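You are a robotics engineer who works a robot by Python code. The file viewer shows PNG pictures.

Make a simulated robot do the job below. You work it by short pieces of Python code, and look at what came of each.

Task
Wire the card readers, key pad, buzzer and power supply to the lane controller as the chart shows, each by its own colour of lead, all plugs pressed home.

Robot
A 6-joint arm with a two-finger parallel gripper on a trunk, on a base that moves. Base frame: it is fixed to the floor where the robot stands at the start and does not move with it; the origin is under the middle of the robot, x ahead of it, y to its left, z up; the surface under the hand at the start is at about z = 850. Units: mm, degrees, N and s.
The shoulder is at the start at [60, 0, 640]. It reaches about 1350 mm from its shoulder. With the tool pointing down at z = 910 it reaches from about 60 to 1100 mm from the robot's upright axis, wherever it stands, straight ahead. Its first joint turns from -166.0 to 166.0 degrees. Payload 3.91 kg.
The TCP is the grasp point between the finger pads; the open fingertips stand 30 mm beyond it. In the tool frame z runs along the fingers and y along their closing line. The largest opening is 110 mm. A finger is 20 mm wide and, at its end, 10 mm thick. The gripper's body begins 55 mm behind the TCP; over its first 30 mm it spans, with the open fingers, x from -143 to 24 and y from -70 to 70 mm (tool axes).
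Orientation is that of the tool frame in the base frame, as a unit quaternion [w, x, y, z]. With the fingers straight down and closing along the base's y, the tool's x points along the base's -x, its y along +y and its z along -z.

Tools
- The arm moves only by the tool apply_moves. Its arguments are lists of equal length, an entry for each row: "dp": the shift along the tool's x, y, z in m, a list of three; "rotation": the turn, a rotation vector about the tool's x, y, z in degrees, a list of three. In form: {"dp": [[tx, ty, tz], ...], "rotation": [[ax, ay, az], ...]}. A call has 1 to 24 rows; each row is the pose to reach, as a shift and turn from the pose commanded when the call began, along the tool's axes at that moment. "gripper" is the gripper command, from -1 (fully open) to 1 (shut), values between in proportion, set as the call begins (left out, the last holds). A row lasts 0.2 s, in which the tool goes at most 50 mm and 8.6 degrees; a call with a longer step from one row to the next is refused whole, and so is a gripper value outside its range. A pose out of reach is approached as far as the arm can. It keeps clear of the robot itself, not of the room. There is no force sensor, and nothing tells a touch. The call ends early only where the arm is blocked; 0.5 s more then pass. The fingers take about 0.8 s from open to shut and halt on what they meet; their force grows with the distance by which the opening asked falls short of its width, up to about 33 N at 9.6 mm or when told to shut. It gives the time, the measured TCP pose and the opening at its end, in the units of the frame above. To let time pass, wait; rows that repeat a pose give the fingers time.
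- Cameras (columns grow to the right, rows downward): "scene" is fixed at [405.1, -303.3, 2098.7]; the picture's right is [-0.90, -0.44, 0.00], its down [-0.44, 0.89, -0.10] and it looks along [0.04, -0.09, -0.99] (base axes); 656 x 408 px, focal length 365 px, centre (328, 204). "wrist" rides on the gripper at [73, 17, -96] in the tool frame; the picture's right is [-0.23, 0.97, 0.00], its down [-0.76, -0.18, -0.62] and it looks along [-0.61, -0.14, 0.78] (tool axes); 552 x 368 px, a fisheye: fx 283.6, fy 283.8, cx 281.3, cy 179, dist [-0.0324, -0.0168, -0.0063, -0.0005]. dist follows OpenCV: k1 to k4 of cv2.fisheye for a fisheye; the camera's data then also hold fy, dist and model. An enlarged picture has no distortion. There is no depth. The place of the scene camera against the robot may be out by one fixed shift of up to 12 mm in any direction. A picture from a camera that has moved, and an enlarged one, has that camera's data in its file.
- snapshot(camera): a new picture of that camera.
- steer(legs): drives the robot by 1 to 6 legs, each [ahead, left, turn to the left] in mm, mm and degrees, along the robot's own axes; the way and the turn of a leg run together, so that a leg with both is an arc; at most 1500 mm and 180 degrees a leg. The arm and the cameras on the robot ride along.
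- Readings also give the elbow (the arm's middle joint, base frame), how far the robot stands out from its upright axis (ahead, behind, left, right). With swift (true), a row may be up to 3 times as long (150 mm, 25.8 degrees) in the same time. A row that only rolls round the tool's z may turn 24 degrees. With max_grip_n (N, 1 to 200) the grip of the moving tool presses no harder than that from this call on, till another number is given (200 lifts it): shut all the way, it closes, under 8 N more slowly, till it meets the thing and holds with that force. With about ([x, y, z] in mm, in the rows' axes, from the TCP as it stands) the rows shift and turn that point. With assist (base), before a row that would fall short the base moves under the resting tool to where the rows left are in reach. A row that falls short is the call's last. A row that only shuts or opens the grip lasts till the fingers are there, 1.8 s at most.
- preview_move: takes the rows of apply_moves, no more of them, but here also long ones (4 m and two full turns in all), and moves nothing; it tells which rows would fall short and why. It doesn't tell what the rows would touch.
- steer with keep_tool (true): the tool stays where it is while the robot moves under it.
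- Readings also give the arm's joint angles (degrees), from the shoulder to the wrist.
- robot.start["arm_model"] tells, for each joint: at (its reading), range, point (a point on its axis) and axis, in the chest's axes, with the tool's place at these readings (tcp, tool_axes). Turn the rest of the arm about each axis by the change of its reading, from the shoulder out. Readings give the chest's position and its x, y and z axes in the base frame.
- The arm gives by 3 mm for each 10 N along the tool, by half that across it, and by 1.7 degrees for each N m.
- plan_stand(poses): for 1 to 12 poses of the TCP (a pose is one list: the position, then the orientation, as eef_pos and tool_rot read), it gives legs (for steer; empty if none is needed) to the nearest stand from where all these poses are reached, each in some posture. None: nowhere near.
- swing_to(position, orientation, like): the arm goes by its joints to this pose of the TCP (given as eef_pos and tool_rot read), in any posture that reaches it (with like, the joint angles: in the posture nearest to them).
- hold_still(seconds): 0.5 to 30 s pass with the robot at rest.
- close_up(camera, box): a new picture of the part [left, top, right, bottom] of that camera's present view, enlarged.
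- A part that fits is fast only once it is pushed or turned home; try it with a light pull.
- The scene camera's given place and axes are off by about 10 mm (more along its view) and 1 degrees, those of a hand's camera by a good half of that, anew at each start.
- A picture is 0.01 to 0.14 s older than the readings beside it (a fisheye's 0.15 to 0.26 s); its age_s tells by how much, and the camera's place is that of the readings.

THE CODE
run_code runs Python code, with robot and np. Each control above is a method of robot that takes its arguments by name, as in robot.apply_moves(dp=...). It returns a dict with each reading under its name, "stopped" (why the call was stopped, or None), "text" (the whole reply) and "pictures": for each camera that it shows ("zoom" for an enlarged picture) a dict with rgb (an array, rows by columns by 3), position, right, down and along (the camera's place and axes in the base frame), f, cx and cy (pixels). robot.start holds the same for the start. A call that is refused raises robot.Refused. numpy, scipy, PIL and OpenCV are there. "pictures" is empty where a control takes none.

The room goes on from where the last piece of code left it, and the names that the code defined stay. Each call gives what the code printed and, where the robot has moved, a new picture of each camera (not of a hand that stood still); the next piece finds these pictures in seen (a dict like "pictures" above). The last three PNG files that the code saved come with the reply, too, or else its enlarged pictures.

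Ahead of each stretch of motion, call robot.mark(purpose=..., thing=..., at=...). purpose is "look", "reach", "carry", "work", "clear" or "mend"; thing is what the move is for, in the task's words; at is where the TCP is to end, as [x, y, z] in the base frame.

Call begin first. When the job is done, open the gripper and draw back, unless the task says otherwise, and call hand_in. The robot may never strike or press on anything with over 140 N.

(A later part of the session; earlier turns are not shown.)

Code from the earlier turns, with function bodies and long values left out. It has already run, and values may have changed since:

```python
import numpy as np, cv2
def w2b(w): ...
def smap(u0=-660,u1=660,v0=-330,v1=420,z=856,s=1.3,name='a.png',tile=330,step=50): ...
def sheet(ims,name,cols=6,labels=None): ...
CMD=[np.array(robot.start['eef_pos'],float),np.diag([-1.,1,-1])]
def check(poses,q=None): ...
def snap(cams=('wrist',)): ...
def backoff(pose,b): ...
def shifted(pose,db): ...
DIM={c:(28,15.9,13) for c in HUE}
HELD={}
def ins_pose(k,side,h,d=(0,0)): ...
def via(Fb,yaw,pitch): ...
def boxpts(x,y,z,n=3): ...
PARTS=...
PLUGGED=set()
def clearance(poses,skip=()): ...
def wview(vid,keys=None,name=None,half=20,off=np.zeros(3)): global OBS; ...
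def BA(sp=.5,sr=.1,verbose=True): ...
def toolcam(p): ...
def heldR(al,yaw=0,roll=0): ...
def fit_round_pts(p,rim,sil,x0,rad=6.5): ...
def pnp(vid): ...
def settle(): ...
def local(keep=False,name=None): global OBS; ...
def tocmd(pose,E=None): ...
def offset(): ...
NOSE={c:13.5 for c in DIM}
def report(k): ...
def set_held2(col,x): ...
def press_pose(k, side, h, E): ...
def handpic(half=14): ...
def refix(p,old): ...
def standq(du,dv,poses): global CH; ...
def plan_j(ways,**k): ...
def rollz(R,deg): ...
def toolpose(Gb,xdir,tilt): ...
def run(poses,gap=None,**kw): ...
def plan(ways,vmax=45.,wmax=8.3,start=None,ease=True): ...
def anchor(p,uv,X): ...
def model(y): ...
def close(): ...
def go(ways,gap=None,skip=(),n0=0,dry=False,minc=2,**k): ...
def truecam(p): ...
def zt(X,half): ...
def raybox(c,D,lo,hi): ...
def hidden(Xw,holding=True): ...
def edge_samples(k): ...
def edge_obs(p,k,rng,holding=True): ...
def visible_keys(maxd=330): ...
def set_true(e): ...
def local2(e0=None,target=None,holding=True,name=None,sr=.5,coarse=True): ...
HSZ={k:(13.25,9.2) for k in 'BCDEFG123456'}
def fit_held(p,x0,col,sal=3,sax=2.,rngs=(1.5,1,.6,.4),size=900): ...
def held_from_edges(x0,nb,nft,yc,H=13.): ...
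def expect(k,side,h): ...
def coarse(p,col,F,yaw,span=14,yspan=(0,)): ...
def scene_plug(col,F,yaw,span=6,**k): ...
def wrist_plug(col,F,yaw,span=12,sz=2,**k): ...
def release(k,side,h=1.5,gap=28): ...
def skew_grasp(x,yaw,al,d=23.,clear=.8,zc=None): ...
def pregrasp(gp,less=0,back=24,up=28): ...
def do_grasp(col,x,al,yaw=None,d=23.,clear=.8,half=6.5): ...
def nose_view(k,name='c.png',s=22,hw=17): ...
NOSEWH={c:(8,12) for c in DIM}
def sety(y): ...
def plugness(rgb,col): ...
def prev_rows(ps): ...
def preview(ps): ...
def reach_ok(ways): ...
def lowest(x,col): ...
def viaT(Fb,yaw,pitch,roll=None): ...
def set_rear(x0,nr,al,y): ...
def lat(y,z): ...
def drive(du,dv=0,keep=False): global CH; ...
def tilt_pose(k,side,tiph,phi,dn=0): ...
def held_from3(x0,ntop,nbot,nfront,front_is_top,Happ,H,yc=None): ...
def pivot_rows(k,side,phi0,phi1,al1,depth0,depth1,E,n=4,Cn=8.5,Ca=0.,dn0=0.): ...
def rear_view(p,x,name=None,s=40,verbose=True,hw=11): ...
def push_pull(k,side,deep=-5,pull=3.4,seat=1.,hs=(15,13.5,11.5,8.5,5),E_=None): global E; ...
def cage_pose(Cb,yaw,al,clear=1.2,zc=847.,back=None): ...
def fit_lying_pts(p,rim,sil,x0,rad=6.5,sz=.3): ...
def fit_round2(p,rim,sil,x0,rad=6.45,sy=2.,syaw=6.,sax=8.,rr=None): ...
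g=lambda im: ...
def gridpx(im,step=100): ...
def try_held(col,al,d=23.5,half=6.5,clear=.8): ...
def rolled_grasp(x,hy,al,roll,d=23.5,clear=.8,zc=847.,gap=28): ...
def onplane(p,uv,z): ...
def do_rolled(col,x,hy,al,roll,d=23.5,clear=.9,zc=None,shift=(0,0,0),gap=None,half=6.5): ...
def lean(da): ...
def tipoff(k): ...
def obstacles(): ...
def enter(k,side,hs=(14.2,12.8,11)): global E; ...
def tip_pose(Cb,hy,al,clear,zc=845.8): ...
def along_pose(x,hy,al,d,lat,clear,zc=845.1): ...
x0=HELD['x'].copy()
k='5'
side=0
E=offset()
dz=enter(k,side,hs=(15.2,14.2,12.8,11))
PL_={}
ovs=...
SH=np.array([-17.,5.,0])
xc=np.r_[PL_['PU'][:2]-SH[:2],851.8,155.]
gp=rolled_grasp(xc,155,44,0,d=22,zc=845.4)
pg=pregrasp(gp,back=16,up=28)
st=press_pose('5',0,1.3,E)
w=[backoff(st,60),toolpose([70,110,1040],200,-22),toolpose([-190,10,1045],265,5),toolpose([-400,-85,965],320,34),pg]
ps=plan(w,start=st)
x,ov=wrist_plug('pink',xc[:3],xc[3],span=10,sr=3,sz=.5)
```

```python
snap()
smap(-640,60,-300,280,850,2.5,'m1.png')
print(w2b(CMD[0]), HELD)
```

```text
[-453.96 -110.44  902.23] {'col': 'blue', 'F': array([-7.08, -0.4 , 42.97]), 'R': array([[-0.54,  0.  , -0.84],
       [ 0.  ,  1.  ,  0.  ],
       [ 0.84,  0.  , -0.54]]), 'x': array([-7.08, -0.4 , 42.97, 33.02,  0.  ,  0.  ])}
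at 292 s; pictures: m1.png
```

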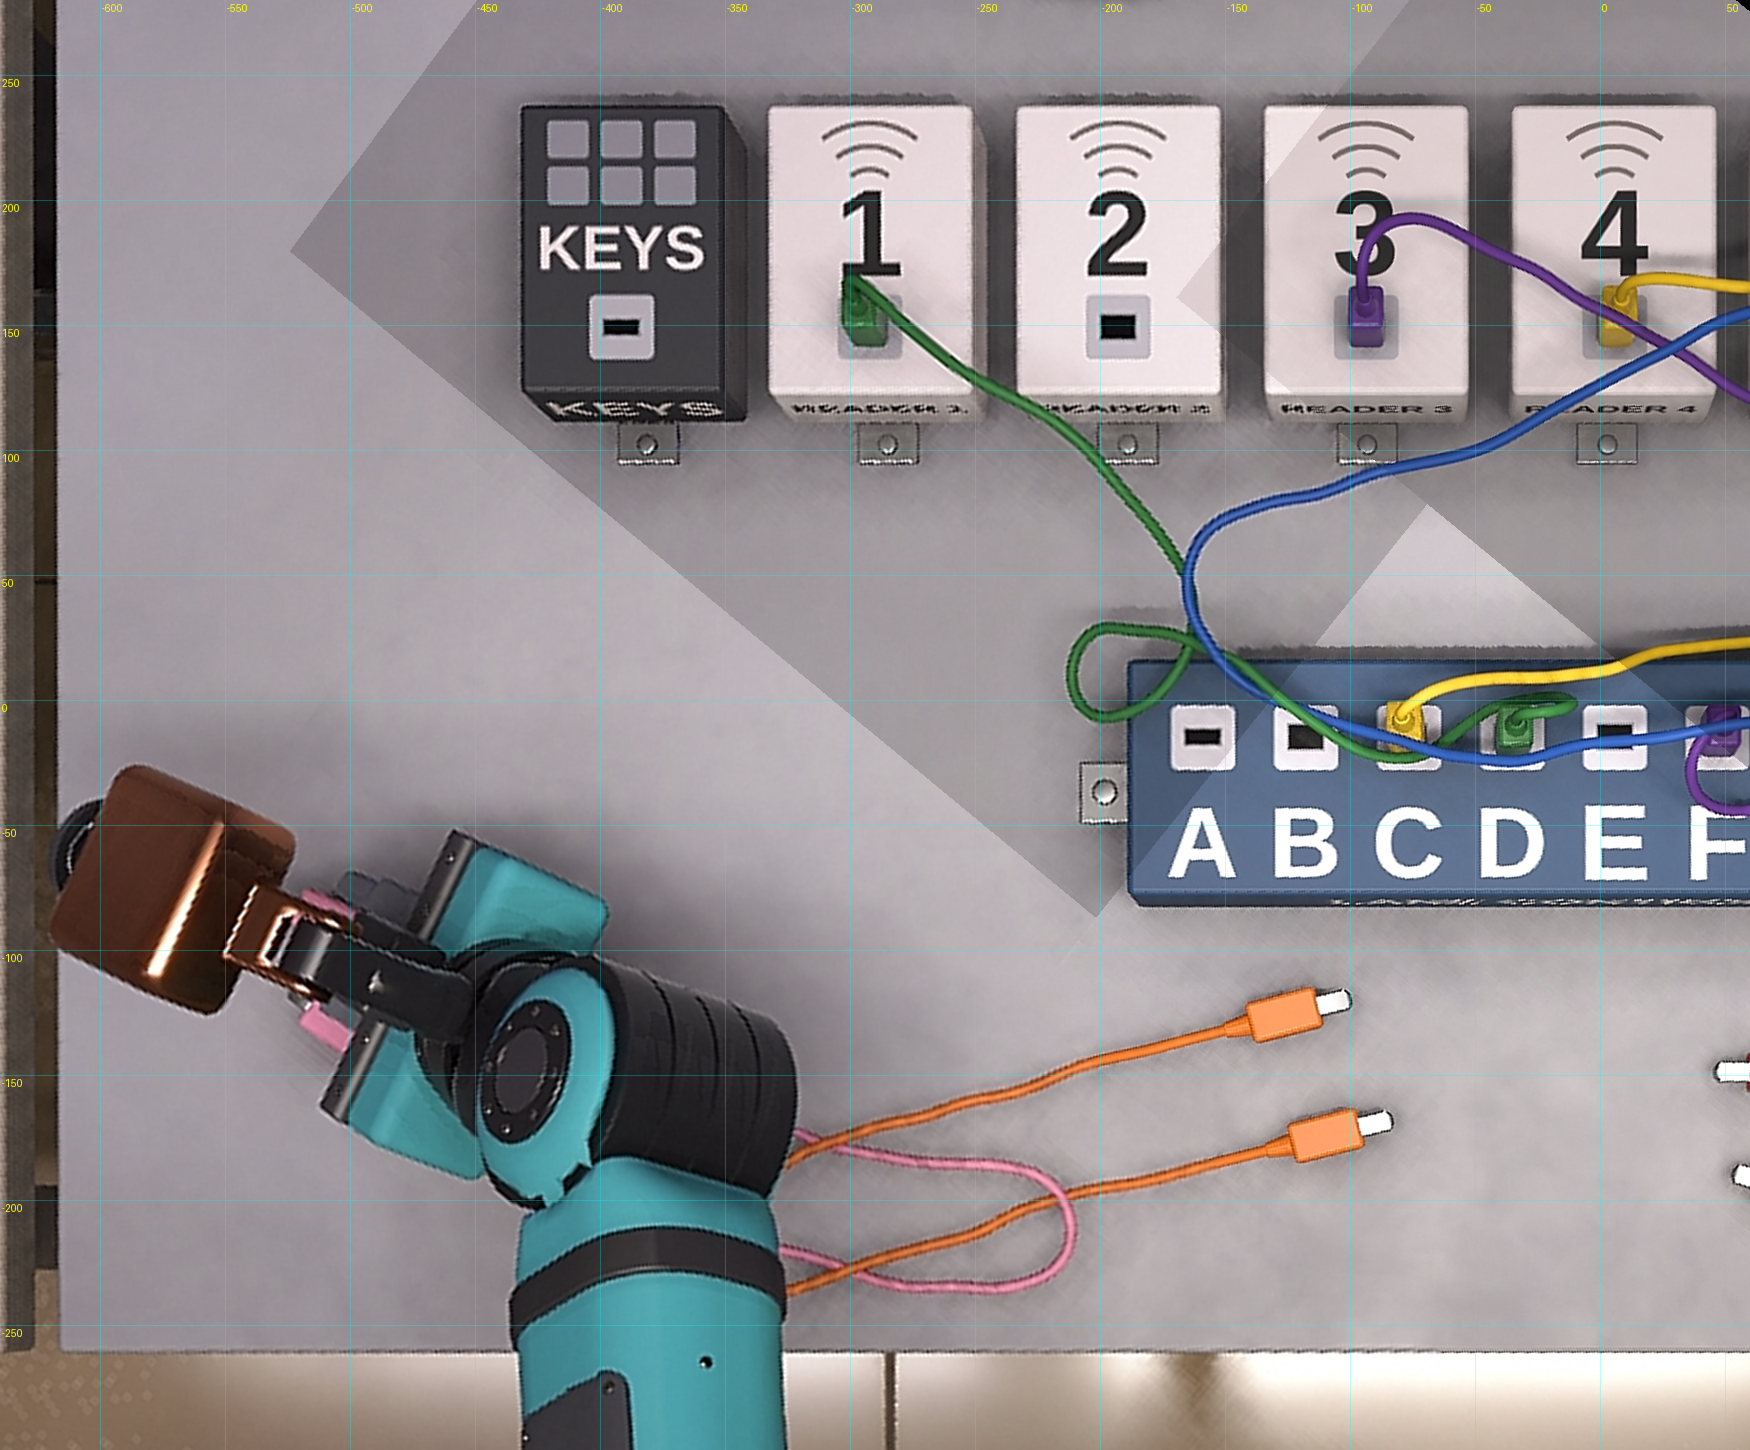

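```python
print(SH)
r=do_rolled('pink',x,155,44,0,d=22,zc=844.8,shift=SH)
print(r['text'][:600])
```

```text
[-17.   5.   0.]
clear [(0.1, ('finger', 'table'), 2)]
t 293.0 tcp [-469.44 -105.36  879.1 ] err [-2.12 -3.19  5.37] rot [-0.26  0.21 -0.11] gap 26.0 q [13.0, -6.8, 0.0, 124.3, 54.3, 45.9, -87.5] 
t 293.6 tcp [-469.45 -105.8   878.9 ] err [-2.14 -3.64  5.17] rot [-0.22  0.17 -0.25] gap 14.8 q [13.0, -6.8, 0.0, 124.3, 54.3, 46.0, -87.4] 
t 294.1 tcp [-469.45 -105.8   878.9 ] err [-2.14 -3.64  5.17] rot [-0.22  0.17 -0.25] gap 14.8 q [13.0, -6.8, 0.0, 124.3, 54.3, 46.0, -87.4] 
F [-9.74 -0.4  41.52]
t: 293.6
eef_pos: [661.3, 23.5, 878.9]
tool_rot: [0.366, -0.319, 0.863, 0.138]
finger_gap: 14.8
joint angles: [13.0, -6.8, 0.0, 124.3, 54.3, 46.0, -87.4]
elbow: [53.1, 42.9, 1235.9]
joints allow a turn about the tool's z of: [260.0, -80.0]
robot x, y, heading: [21.2, 37.6, 0.0]
stands out: [711.0, 305.0, 305.0, 305.0]
chest position: [80.8, 37.0, 638.1]
chest axes: [[1.0, -0.0021, -0.0024], [0.0021, 1.0, 0.0003], [0.0024, -0.0003, 1.0]]
at 294 s; pictures: scene, wrist
```

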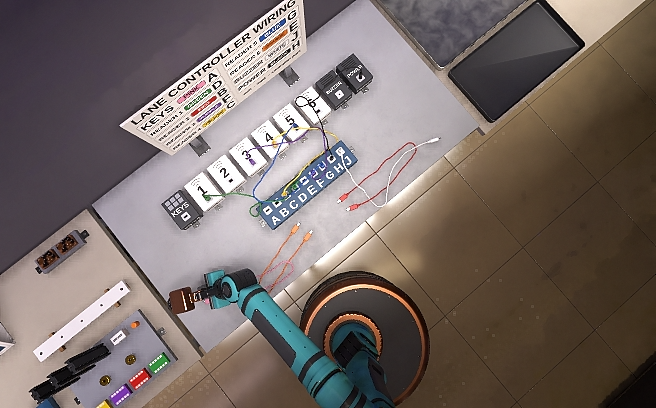

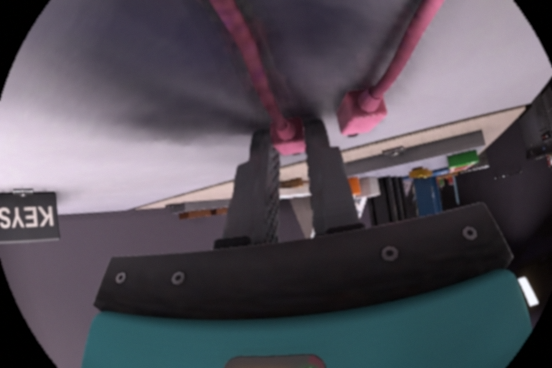

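```python
print(w2b(CMD[0]+CMD[1]@HELD['F']))
S=np.array([17,-5,0.])
F0=w2b(CMD[0]+CMD[1]@HELD['F'])
ways=[via(F0+[4,6,12],153,0),via(np.array([-470,-18,870])+S,137,0),via(np.array([-400,32,872])+S,116,0),via(np.array([-320,54,868])+S,97,0),via(np.array([-270,55,859])+S,88,0),via(np.array([-268,55,F0[2]+1.0])+S,88,0)]
ps=go(ways,dry=True,vmax=35,wmax=8)
clearance([shifted(q,-S) for q in ps]); print(check(ps)[[0,-1]])
for nm,pts in PARTS.items():
    X=w2b(ps[-1][0]+pts@ps[-1][1].T)-S; print(nm,X.min(0).round(),X.max(0).round())
```

```text
[-500.34  -86.32  851.9 ]
qmin [ 14.  -7.   0. 121.  -9.  16. -85.   0.] qmax [ 22.  -4.   0. 123.  53.  45.  11.   0.] maxstep [ 2.  1.  0.  1. 14.  5. 18.  0.]
clear [(1.1, ('finger', 'table'), 9), (6.5, ('body', 'ctrl'), 9)]
rows 10
clear [(1.1, ('finger', 'table'), 9), (17.0, ('body', 'ctrl'), 9)]
qmin [ 14.  -7.   0. 121.  -9.  16. -85.   0.] qmax [ 22.  -4.   0. 123.  53.  45.  11.   0.] maxstep [ 2.  1.  0.  1. 14.  5. 18.  0.]
[[ 13.66  -6.55   0.   123.31  53.4   44.76 -85.13   0.  ]
 [ 22.49  -3.93   0.   122.08  -9.29  16.11  11.42   0.  ]]
finger [-293.  -29.  847.] [-247.   48.  920.]
body [-343.  -80.  896.] [-201.   -2.  968.]
bulge [-303.   13.  986.] [-235.   86. 1043.]
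cam [-310. -131.  876.] [-278. -103.  906.]
wrist [-328. -197.  931.] [-221.  -43. 1086.]
at 294 s; pictures: scene, wrist
```

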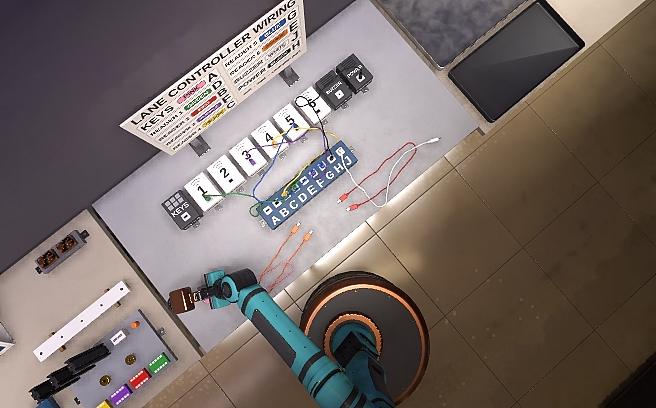

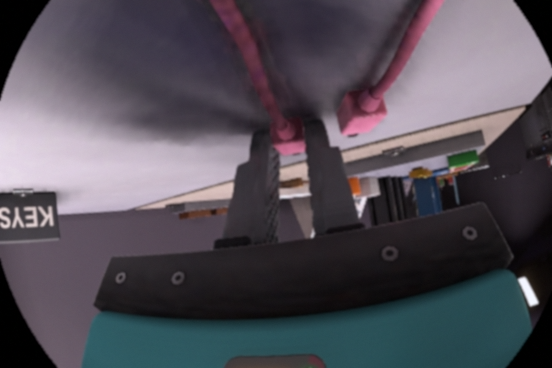

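```python
ways[-1]=via(np.array([-268,55,F0[2]+1.6])+S,88,0)
robot.mark(purpose='carry',thing='pink plug, swung aside to unwind the pink lead from the orange lead',at=[float(v) for v in ways[-1][0]])
r=go(ways,vmax=30,wmax=7); settle(); snap()
smap(-640,60,-300,280,850,2.5,'m1.png')
```

```text
qmin [ 14.  -7.   0. 121.  -9.  16. -86.   0.] qmax [ 22.  -4.   0. 123.  54.  45.  11.   0.] maxstep [ 1.  1.  0.  1. 12.  4. 15.  0.]
clear [(1.7, ('finger', 'table'), 11), (7.1, ('body', 'ctrl'), 11)]
rows 12
t 297.1 tcp [-256.37   10.04  879.  ] err [-3.69 -3.36  3.67] rot [-0.25  0.33 -0.27] gap 14.8 q [22.1, -4.6, 0.0, 122.0, -9.0, 17.0, 11.7] 
t 297.6 tcp [-256.33    9.95  879.  ] err [-3.65 -3.45  3.67] rot [-0.25  0.33 -0.27] gap 14.8 q [22.1, -4.6, 0.0, 122.1, -9.2, 17.0, 11.9]
at 298 s; pictures: scene, wrist, m1.png
```

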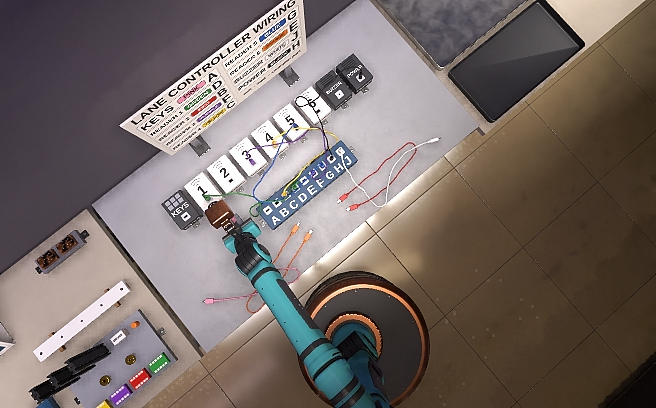

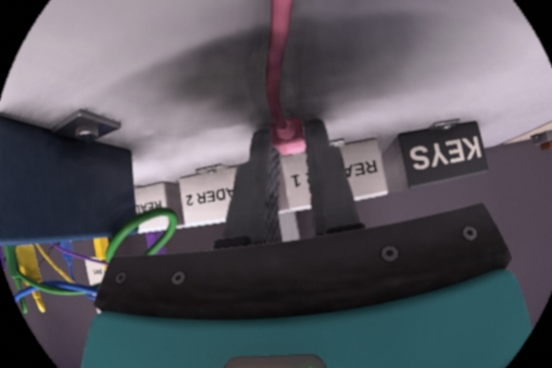

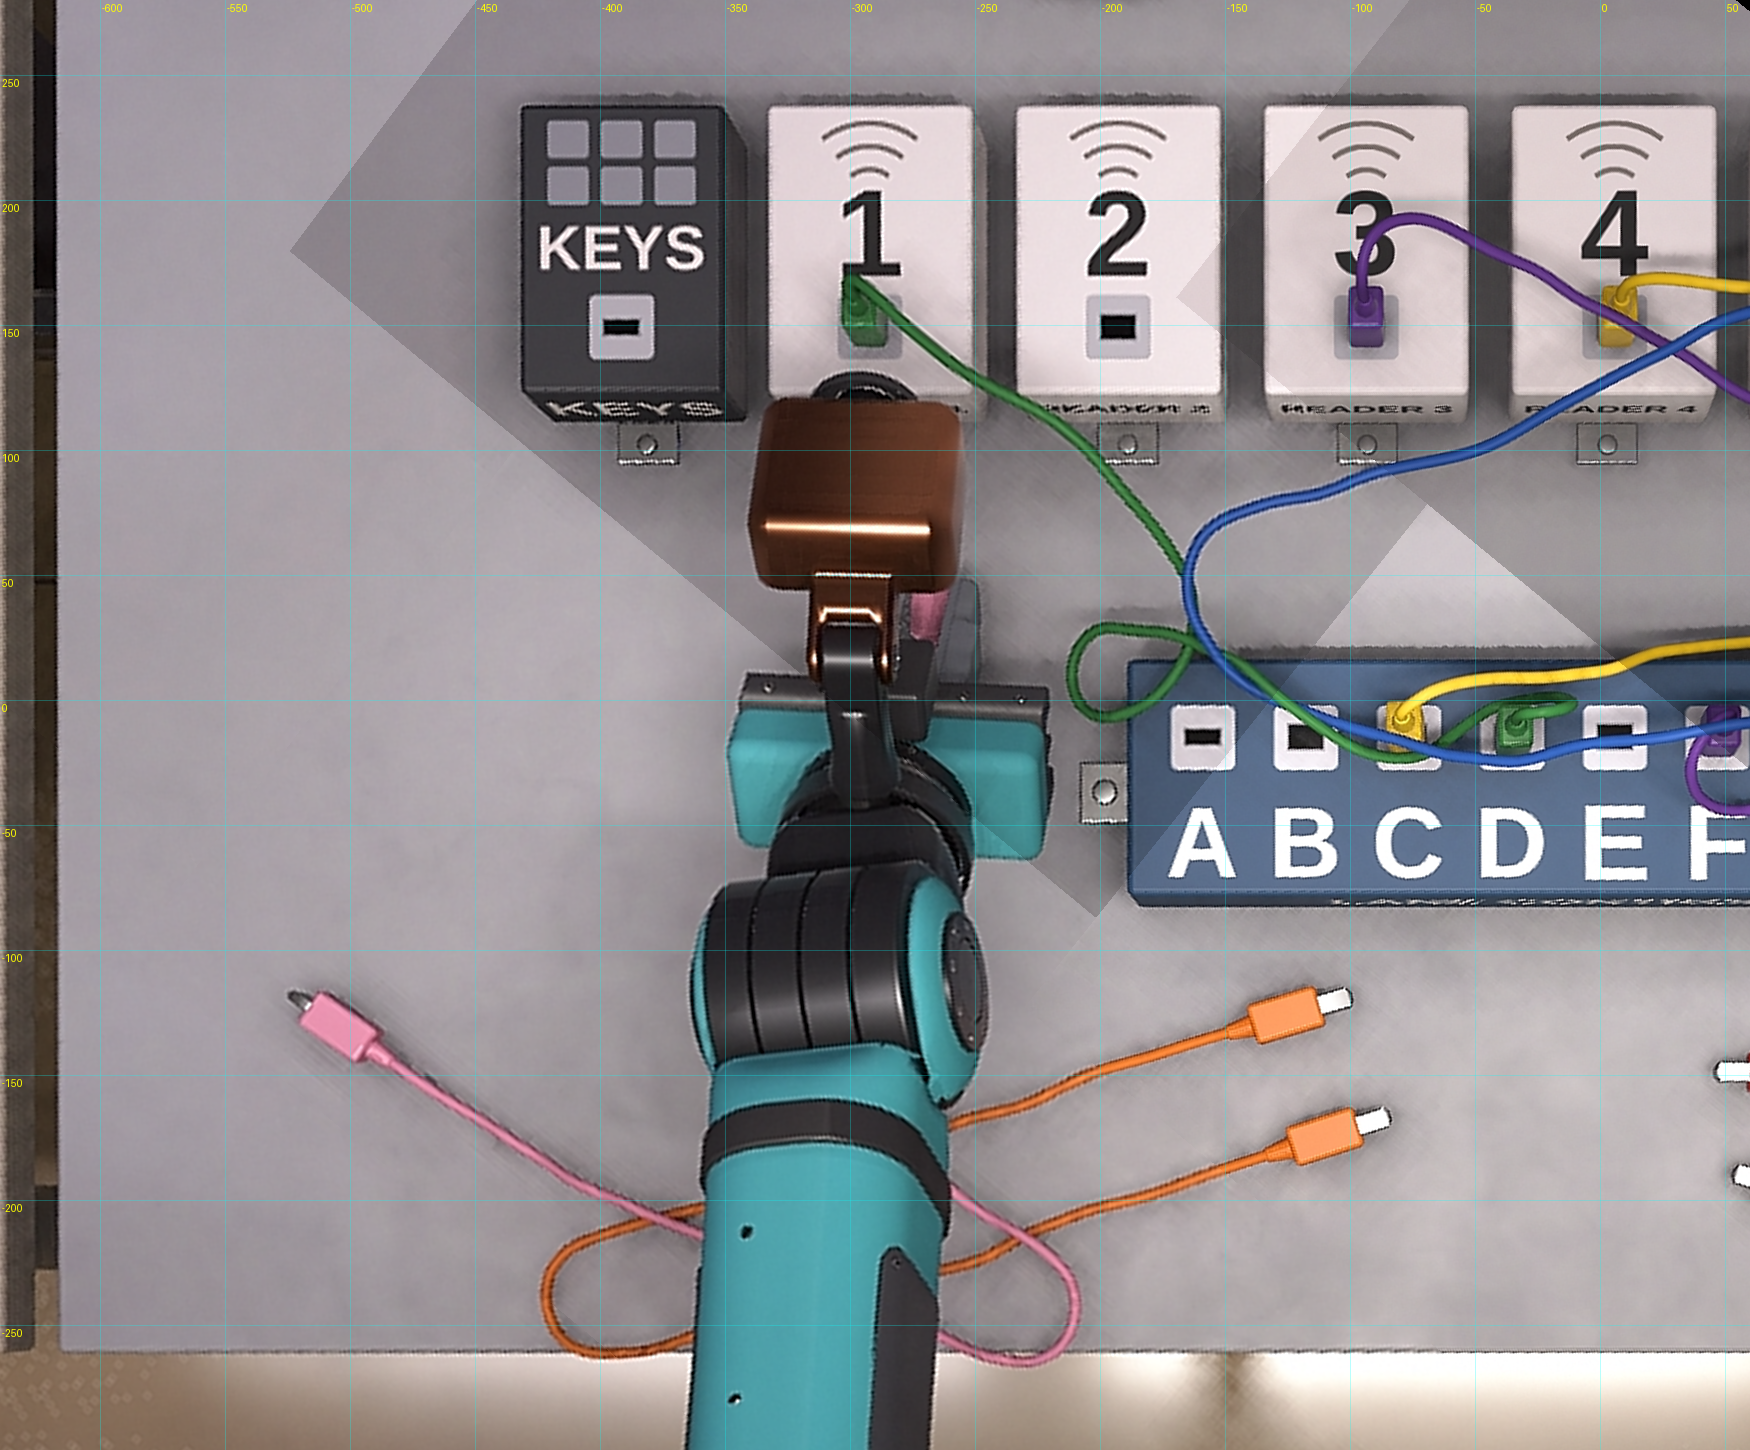

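```python
xo,ov=scene_plug('orange',(-112.7,-122.8),14); print(xo)
for al,hy,roll in [(44,14,0),(48,14,0),(48,8,0)]:
    gp=rolled_grasp(xo,hy,al,roll,22,.9,846); clearance([gp])
    for nm,pts in PARTS.items():
        X=w2b(gp[0]+pts@gp[1].T); print('  ',nm,X.min(0).round(),X.max(0).round())
```

```text
coarse 0.8 [-112.7 -122.8  852.5] 14
orange [-112.1  -122.45  852.5    16.43    0.2     0.58   28.     15.9    13.  ] [81] 78 0.05 sd [0.07 0.08 0.05 0.28 0.43 0.34]
[-112.1  -122.45  852.5    16.43    0.2     0.58   28.     15.9    13.  ]
clear [(1.3, ('finger', 'table'), 0)]
   finger [-198. -165.  847.] [-114. -104.  920.]
   body [-257. -223.  896.] [-153.  -70.  969.]
   bulge [-160. -165.  986.] [ -80.  -85. 1043.]
   cam [-298. -161.  876.] [-271. -132.  906.]
   wrist [-359. -226.  931.] [-205. -105. 1086.]
clear [(1.3, ('finger', 'table'), 0)]
   finger [-194. -164.  847.] [-113. -104.  923.]
   body [-251. -222.  901.] [-147.  -68.  974.]
   bulge [-148. -162.  983.] [ -69.  -83. 1043.]
   cam [-295. -160.  886.] [-267. -131.  917.]
   wrist [-347. -223.  941.] [-194. -103. 1096.]
clear [(1.3, ('finger', 'table'), 0)]
   finger [-193. -158.  847.] [-115. -105.  923.]
   body [-246. -212.  901.] [-155.  -63.  974.]
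   bulge [-145. -162.  983.] [ -69.  -88. 1043.]
   cam [-295. -144.  886.] [-269. -116.  917.]
   wrist [-350. -205.  941.] [-197.  -91. 1096.]
at 298 s; pictures: 1241_zoom.png
```

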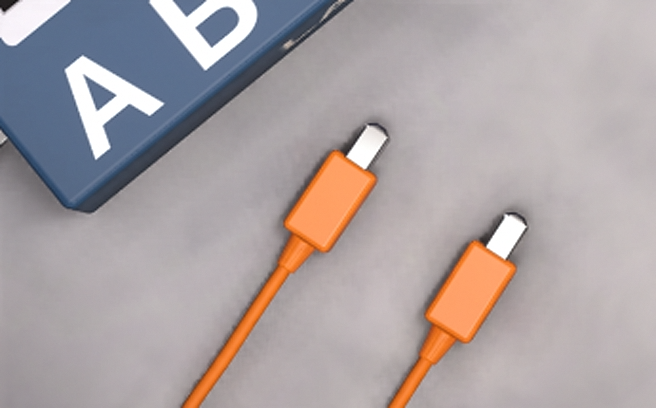

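```python
S=np.array([15,-3,0.])
xc=xo.copy(); xc[:3]+=S
gp=rolled_grasp(xc,16,46,0,22,.9,846); pg=pregrasp(gp)
cur=tuple(CMD)
w1=shifted(backoff(cur,14),[0,0,22])
w2=toolpose([-225,-50,915],50-180,44)
ways=[w1,w2,pg]
ps=go(ways,dry=True); clearance([shifted(q,-S) for q in ps])
robot.mark(purpose='clear',thing='pink plug',at=[float(v) for v in w1[0]])
run([cur],gap=28)
robot.mark(purpose='reach',thing='orange plug',at=[float(v) for v in gp[0]])
r=go(ways); settle()
x,ov=wrist_plug('orange',xc[:3],16)
smap(-640,60,-300,280,850,2.5,'m1.png')
```

```text
qmin [ 14. -10.   0. 120. -48.  19.  10.   0.] qmax [ 22.  -5.   0. 124.  -8.  66. 101.   0.] maxstep [ 2.  3.  0.  1. 13.  6. 18.  0.]
clear [(11.6, ('finger', 'ctrl'), 8), (22.5, ('finger', 'table'), 0)]
rows 11
clear [(15.3, ('finger', 'ctrl'), 8), (22.5, ('finger', 'table'), 0)]
t 298.1 tcp [-256.17    9.59  878.6 ] err [-3.49 -3.82  3.27] rot [-0.23  0.23 -0.32] gap 27.9 q [22.1, -4.7, 0.0, 122.1, -9.1, 17.0, 11.8] 
qmin [ 14. -10.   0. 120. -48.  19.  10.   0.] qmax [ 22.  -5.   0. 124.  -8.  66. 101.   0.] maxstep [ 2.  3.  0.  1. 13.  6. 18.  0.]
clear [(11.6, ('finger', 'ctrl'), 8), (22.5, ('finger', 'table'), 0)]
rows 11
t 301.0 tcp [-156.11 -145.82  906.7 ] err [-1.72 -3.78  3.27] rot [-0.08  0.39 -0.31] gap 27.9 q [17.9, -10.3, 0.0, 123.7, -47.6, 66.6, 100.2] 
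t 301.5 tcp [-156.29 -145.9   906.8 ] err [-1.9  -3.87  3.37] rot [-0.18  0.28 -0.19] gap 27.9 q [17.8, -10.3, 0.0, 123.7, -47.7, 66.7, 100.3] 
coarse 0.77 [ -95.1  -121.45  852.5 ] 16
orange [ -97.03 -121.46  853.2    16.99   -0.26    0.2    28.     15.9    13.  ] [81] 66 0.08 sd [1.08 0.32 0.39 0.37 0.43 0.42]
at 301 s; pictures: scene, wrist, m1.png
```

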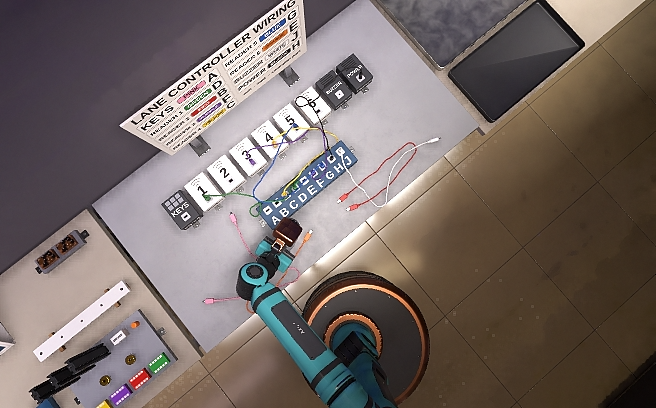

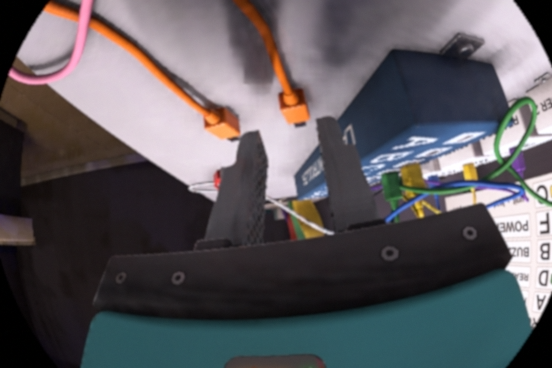

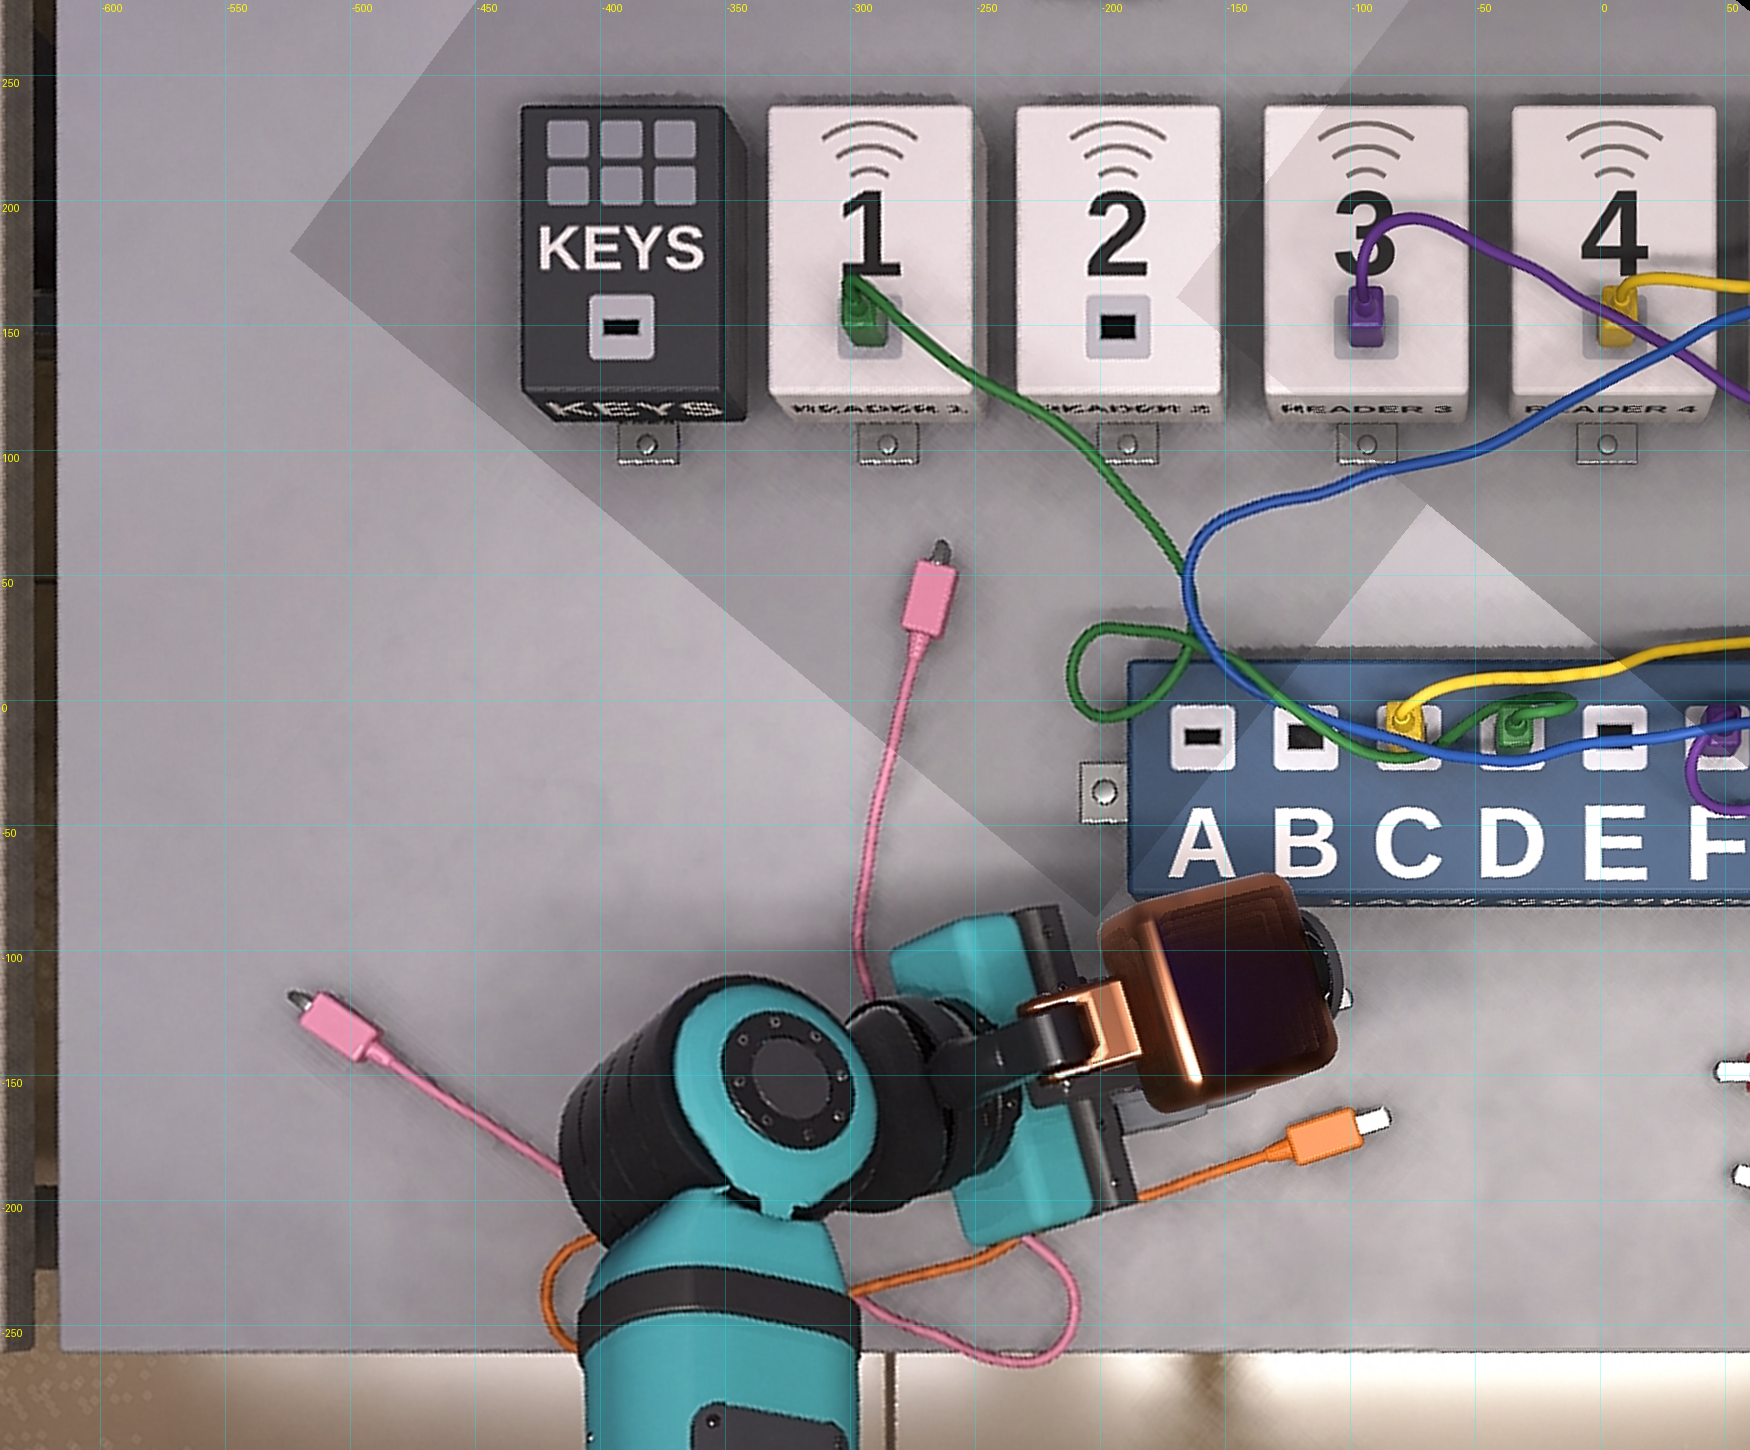

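```python
r=do_rolled('orange',x,17,46,0,d=22,zc=846.7,shift=[-15,1,0])
F0=w2b(CMD[0]+CMD[1]@HELD['F']); print(F0)
S=np.array([16,-3,0.]); S2=np.array([18,-7,0.])
ways=[via(F0+[-4,0,22],18,-3),via(np.array([-190,-66,955])+S,40,-15),via(np.array([-290,28,945])+S,70,-13),via(np.array([-400,70,905])+S2,95,-6),via(np.array([-492,91,874])+S2,110,0),via(np.array([-533,95,859])+S2,115,0),via(np.array([-535,95,F0[2]-1.2])+S2,115,0)]
ps=go(ways,dry=True,vmax=38,wmax=7.5); clearance([shifted(q,-S) for q in ps])
```

```text
clear [(2.0, ('finger', 'table'), 3)]
t 302.7 tcp [-133.48 -134.95  878.9 ] err [-2.35 -3.07  2.77] rot [-0.29  0.51 -0.06] gap 27.9 q [20.8, -8.7, 0.0, 125.4, -49.3, 61.9, 100.1] 
t 303.2 tcp [-133.31 -135.31  878.9 ] err [-2.19 -3.44  2.77] rot [-0.29  0.51 -0.06] gap 14.8 q [20.8, -8.8, 0.0, 125.4, -49.3, 61.9, 100.0] 
t 303.7 tcp [-133.31 -135.31  878.9 ] err [-2.19 -3.44  2.77] rot [-0.29  0.51 -0.06] gap 14.8 q [20.8, -8.8, 0.0, 125.4, -49.3, 61.9, 100.0] 
F [-10.13  -0.4   40.82]
[ -96.92 -121.84  853.8 ]
qmin [  5. -12.   0. 112. -69.  18. -15.   0.] qmax [ 20.   5.   0. 125.  12.  63. 101.   0.] maxstep [ 2.  2.  0.  2. 16.  7. 19.  0.]
clear [(0.8, ('finger', 'table'), 16)]
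rows 17
clear [(0.8, ('finger', 'table'), 16), (24.0, ('finger', 'ctrl'), 0)]
at 304 s; pictures: scene, wrist
```

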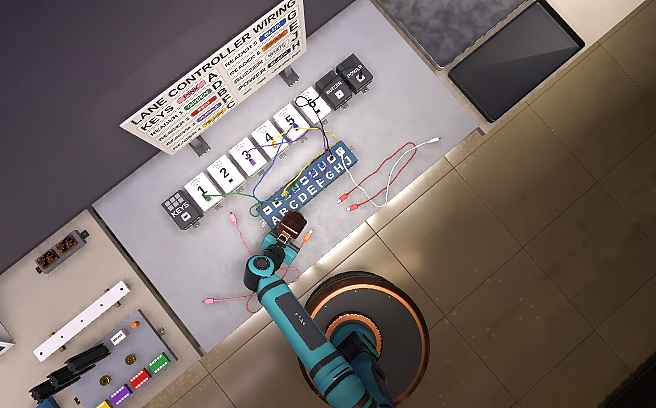

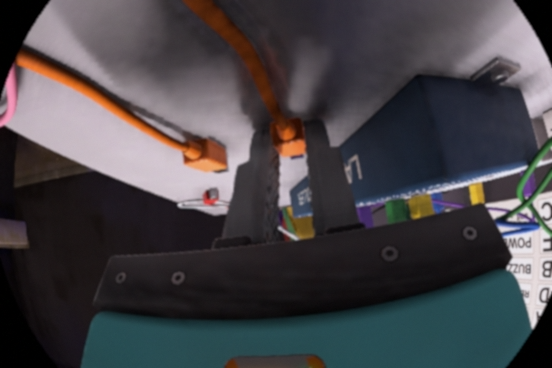

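```python
robot.mark(purpose='carry',thing='orange plug, lifted over the pink lead to unwind it',at=[float(v) for v in ways[-1][0]])
r=go(ways,vmax=34,wmax=7.5); settle(); snap()
smap(-640,60,-300,280,850,2.5,'m1.png')
```

```text
qmin [  5. -12.   0. 112. -69.  18. -15.   0.] qmax [ 20.   5.   0. 125.  12.  63. 101.   0.] maxstep [ 2.  2.  0.  2. 15.  7. 18.  0.]
clear [(0.8, ('finger', 'table'), 16)]
rows 17
t 308.1 tcp [-506.02   52.11  878.9 ] err [-3.72 -3.41  3.97] rot [-0.1   0.35 -0.3 ] gap 14.8 q [4.3, 3.9, 0.0, 112.2, 10.7, 20.1, -13.4] 
t 308.6 tcp [-505.65   52.27  878.9 ] err [-3.36 -3.25  3.97] rot [-0.08  0.29 -0.45] gap 14.8 q [4.3, 3.9, 0.0, 112.2, 10.9, 20.1, -13.6]
at 309 s; pictures: scene, wrist, m1.png
```

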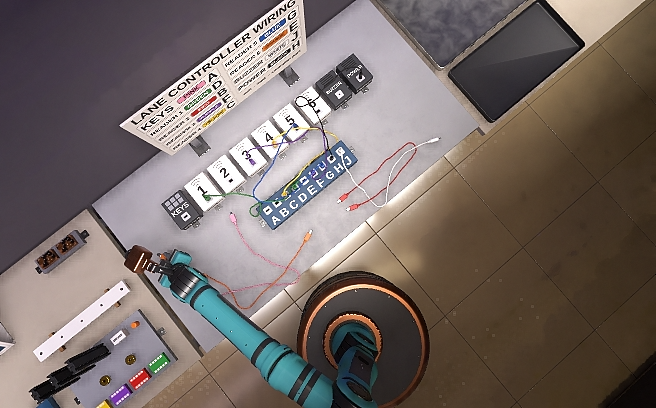

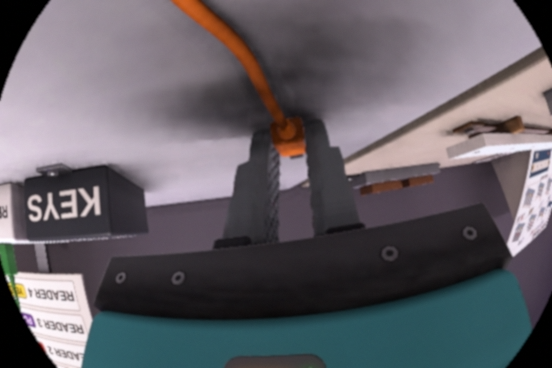

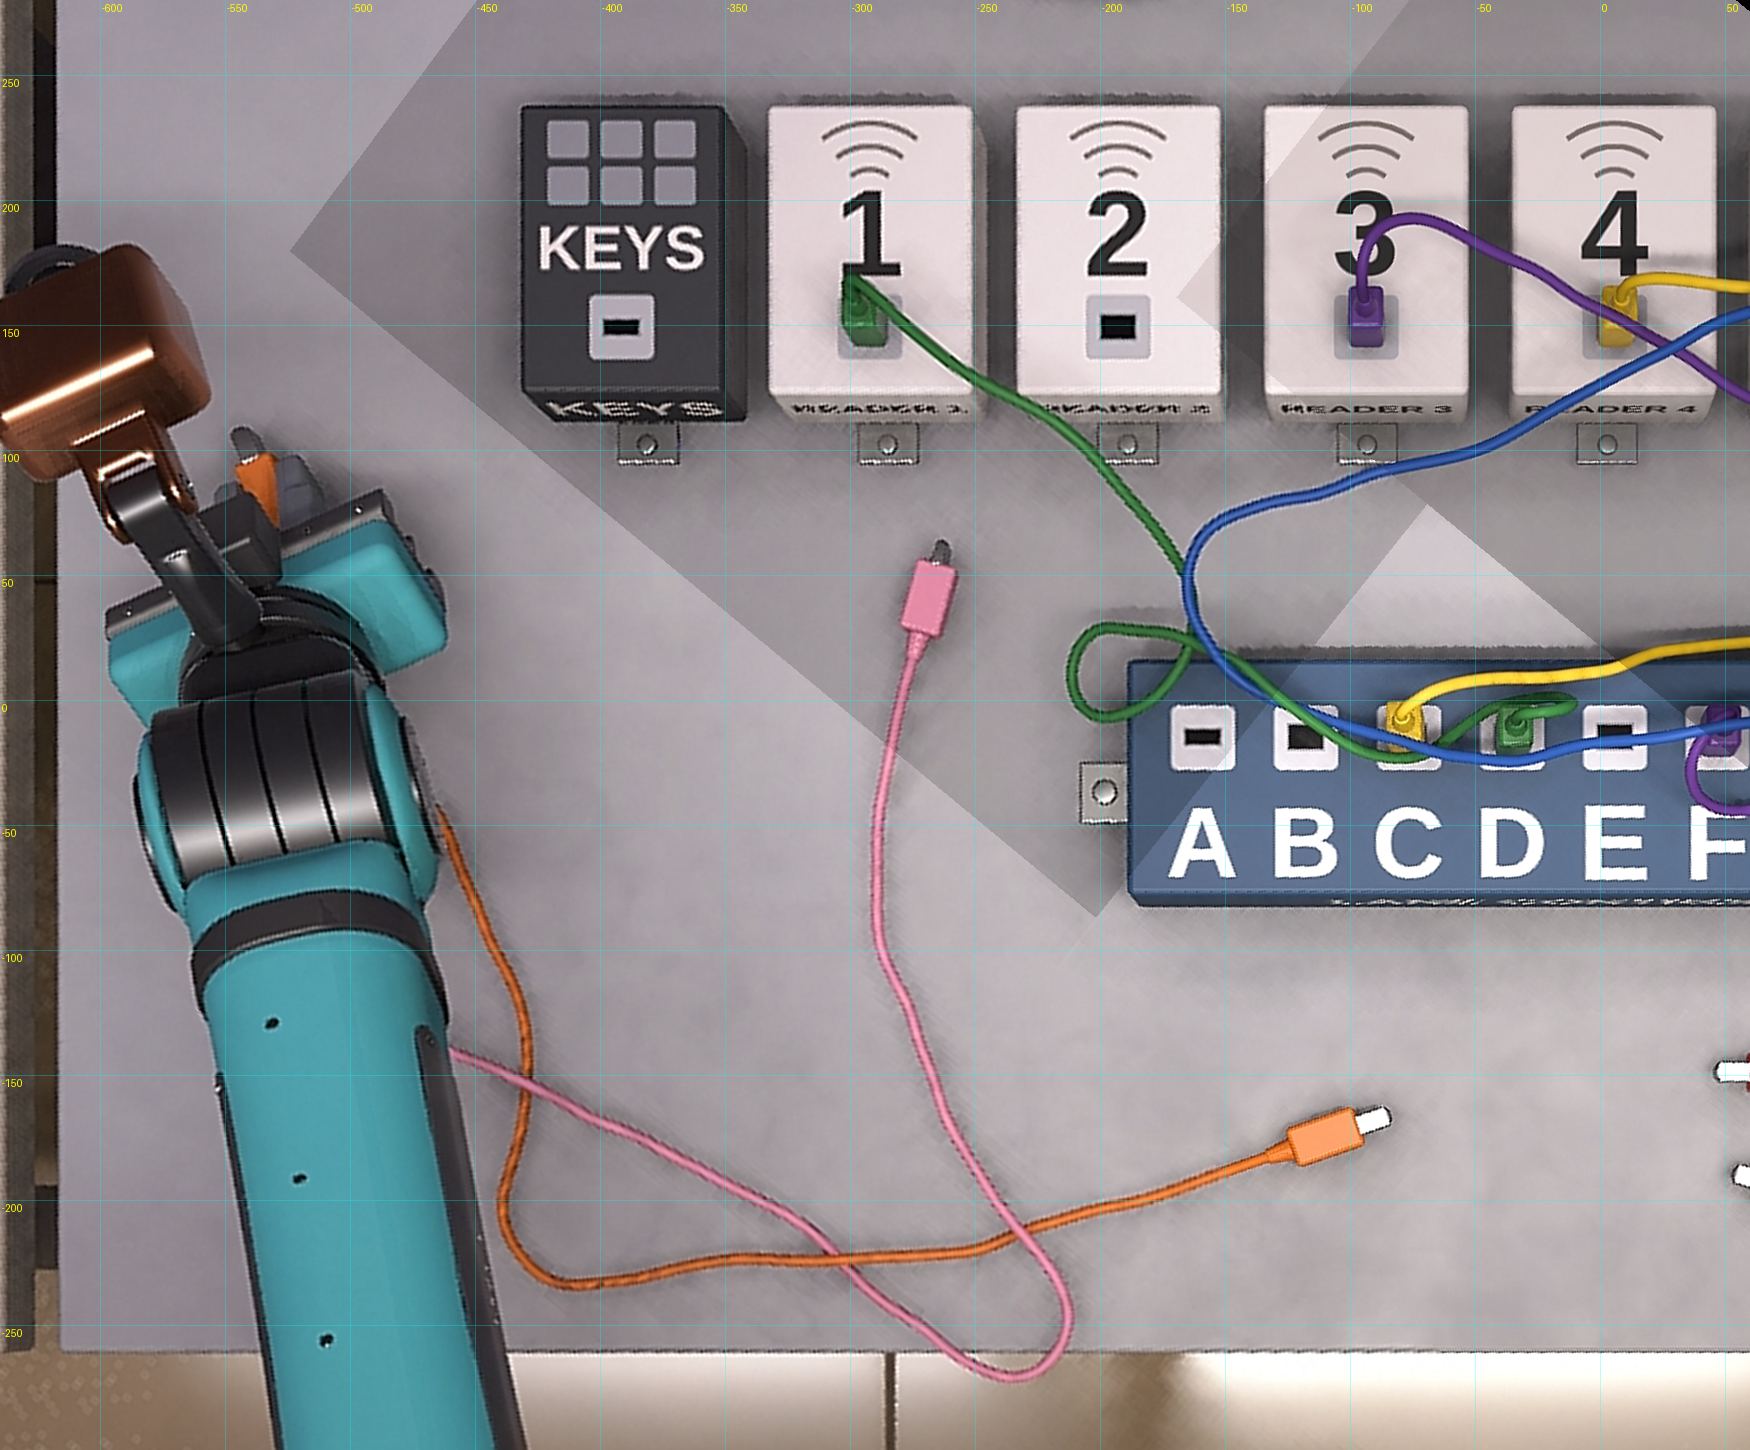

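```python
print(NOSEWH,NOSE,DIM,HSZ)
HSAVE=dict(HELD)
xl=np.array([-515,-117,852.5,155.])
for al in (35,36,38):
    gp=rolled_grasp(xl,155,al,0,23.5,.9,846); clearance([gp])
    print([ (nm,w2b(gp[0]+pts@gp[1].T)[:,2].min().round(1)) for nm,pts in PARTS.items()])
    try_held('pink',al+1.5,23.5); ip=ins_pose('K',180,0); clearance([ip])
    for nm,pts in PARTS.items():
        X=w2b(ip[0]+pts@ip[1].T); print('  ',nm,X.min(0).round(),X.max(0).round())
HELD.update(HSAVE)
```

```text
{'red': (8, 12), 'orange': (8, 12), 'yellow': (8, 12), 'green': (8, 12), 'blue': (8, 12), 'purple': (8, 12), 'pink': (4.5, 12), 'white': (3.5, 3.5), 'black': (5.5, 5.5)} {'red': 13.5, 'orange': 13.5, 'yellow': 13.5, 'green': 13.5, 'blue': 13.5, 'purple': 13.5, 'pink': 13.5, 'white': 13.5, 'black': 13.5} {'red': (28, 15.9, 13), 'orange': (28, 15.9, 13), 'yellow': (28, 15.9, 13), 'green': (28, 15.9, 13), 'blue': (28, 15.9, 13), 'purple': (28, 15.9, 13), 'pink': (28, 15.9, 13), 'white': (28, 12.9, 12.9), 'black': (28, 13, 13)} {'B': (13.25, 9.2), 'C': (13.25, 9.2), 'D': (13.25, 9.2), 'E': (13.25, 9.2), 'F': (13.25, 9.2), 'G': (13.25, 9.2), '1': (13.25, 9.2), '2': (13.25, 9.2), '3': (13.25, 9.2), '4': (13.25, 9.2), '5': (13.25, 9.2), '6': (13.25, 9.2), 'A': (13.25, 5.7), 'K': (13.25, 5.7), 'H': (6.7, 6.7), 'P': (6.7, 6.7), 'J': (4.7, 4.7), 'Z': (4.7, 4.7)}
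clear [(1.3, ('finger', 'table'), 0), (6.7, ('cam', 'table'), 0)]
[('finger', np.float64(846.9)), ('body', np.float64(884.2)), ('bulge', np.float64(989.8)), ('cam', np.float64(852.3)), ('wrist', np.float64(907.1))]
clear [(10.5, ('finger', 'devK'), 0)]
   finger [-443.  116.  900.] [-376.  160.  980.]
   body [-487.   68.  960.] [-415.  208. 1033.]
   bulge [-569.  105.  883.] [-518.  171.  953.]
   cam [-414.  103. 1054.] [-386.  134. 1080.]
   wrist [-592.   86. 1008.] [-440.  190. 1162.]
clear [(1.3, ('finger', 'table'), 0), (9.6, ('cam', 'table'), 0)]
[('finger', np.float64(846.9)), ('body', np.float64(885.5)), ('bulge', np.float64(989.5)), ('cam', np.float64(855.2)), ('wrist', np.float64(909.9))]
clear [(10.2, ('finger', 'devK'), 0)]
   finger [-444.  116.  900.] [-376.  160.  979.]
   body [-488.   68.  959.] [-417.  208. 1031.]
   bulge [-570.  105.  879.] [-518.  171.  950.]
   cam [-417.  103. 1054.] [-389.  134. 1080.]
   wrist [-596.   86. 1005.] [-443.  190. 1160.]
clear [(1.3, ('finger', 'table'), 0), (15.3, ('cam', 'table'), 0)]
[('finger', np.float64(846.9)), ('body', np.float64(888.2)), ('bulge', np.float64(988.9)), ('cam', np.float64(860.9)), ('wrist', np.float64(915.4))]
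clear [(9.7, ('finger', 'devK'), 0)]
   finger [-445.  116.  899.] [-376.  160.  977.]
   body [-491.   68.  956.] [-419.  208. 1029.]
   bulge [-571.  105.  873.] [-517.  171.  944.]
   cam [-422.  103. 1053.] [-394.  134. 1079.]
   wrist [-602.   86. 1000.] [-449.  190. 1155.]
at 309 s; pictures: none, as the robot has not moved
```

```python
S=np.array([18,-4,-1.])
xc=xl.copy(); xc[:3]+=S
gp=rolled_grasp(xc,155,37,0,23.5,.9,845); pg=pregrasp(gp)
cur=tuple(CMD)
w1=shifted(backoff(cur,18),[0,0,20])
ways=[w1,pg]
ps=go(ways,dry=True); clearance([shifted(q,-S) for q in ps])
robot.mark(purpose='clear',thing='orange plug',at=[float(v) for v in w1[0]])
run([cur],gap=27)
robot.mark(purpose='reach',thing='pink plug for the key pad',at=[float(v) for v in gp[0]])
r=go(ways); settle()
x,ov=wrist_plug('pink',xc[:3],155,span=16)
sheet(ov,'a.png')
smap(-640,60,-300,280,850,2.0,'m1.png')
```

```text
qmin [  5. -12.   0. 111.  11.  22. -96.   0.] qmax [ 18.   4.   0. 129.  63.  50. -15.   0.] maxstep [ 2.  4.  0.  4. 16.  7. 20.  0.]
clear [(20.0, ('finger', 'table'), 0)]
rows 8
clear [(21.0, ('finger', 'table'), 0)]
t 309.5 tcp [-505.48   54.1   878.6 ] err [-3.19 -1.42  3.67] rot [-0.16  0.46  0.  ] gap 26.7 q [4.5, 4.0, 0.0, 112.1, 11.9, 20.2, -14.9] 
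qmin [  5. -12.   0. 111.  11.  22. -96.   0.] qmax [ 18.   4.   0. 129.  63.  50. -15.   0.] maxstep [ 2.  4.  0.  4. 16.  7. 20.  0.]
clear [(20.0, ('finger', 'table'), 0)]
rows 8
t 311.7 tcp [-440.86 -149.    903.9 ] err [-3.17 -0.34  3.96] rot [0.06 0.34 0.11] gap 27.1 q [17.6, -12.8, 0.0, 129.0, 62.9, 50.4, -95.7] 
t 312.2 tcp [-440.77 -148.96  903.9 ] err [-3.08 -0.3   3.96] rot [ 0.06  0.48 -0.1 ] gap 27.1 q [17.7, -12.8, 0.0, 128.9, 62.8, 50.5, -95.5] 
coarse 0.62 [-499.  -123.   851.5] 155
pink [-502.21 -123.99  850.93  161.04    0.54   -0.03   28.     15.9    13.  ] [81] 72 0.04 sd [0.96 0.44 0.24 0.36 0.37 0.4 ]
at 312 s; pictures: scene, wrist, a.png, m1.png
```

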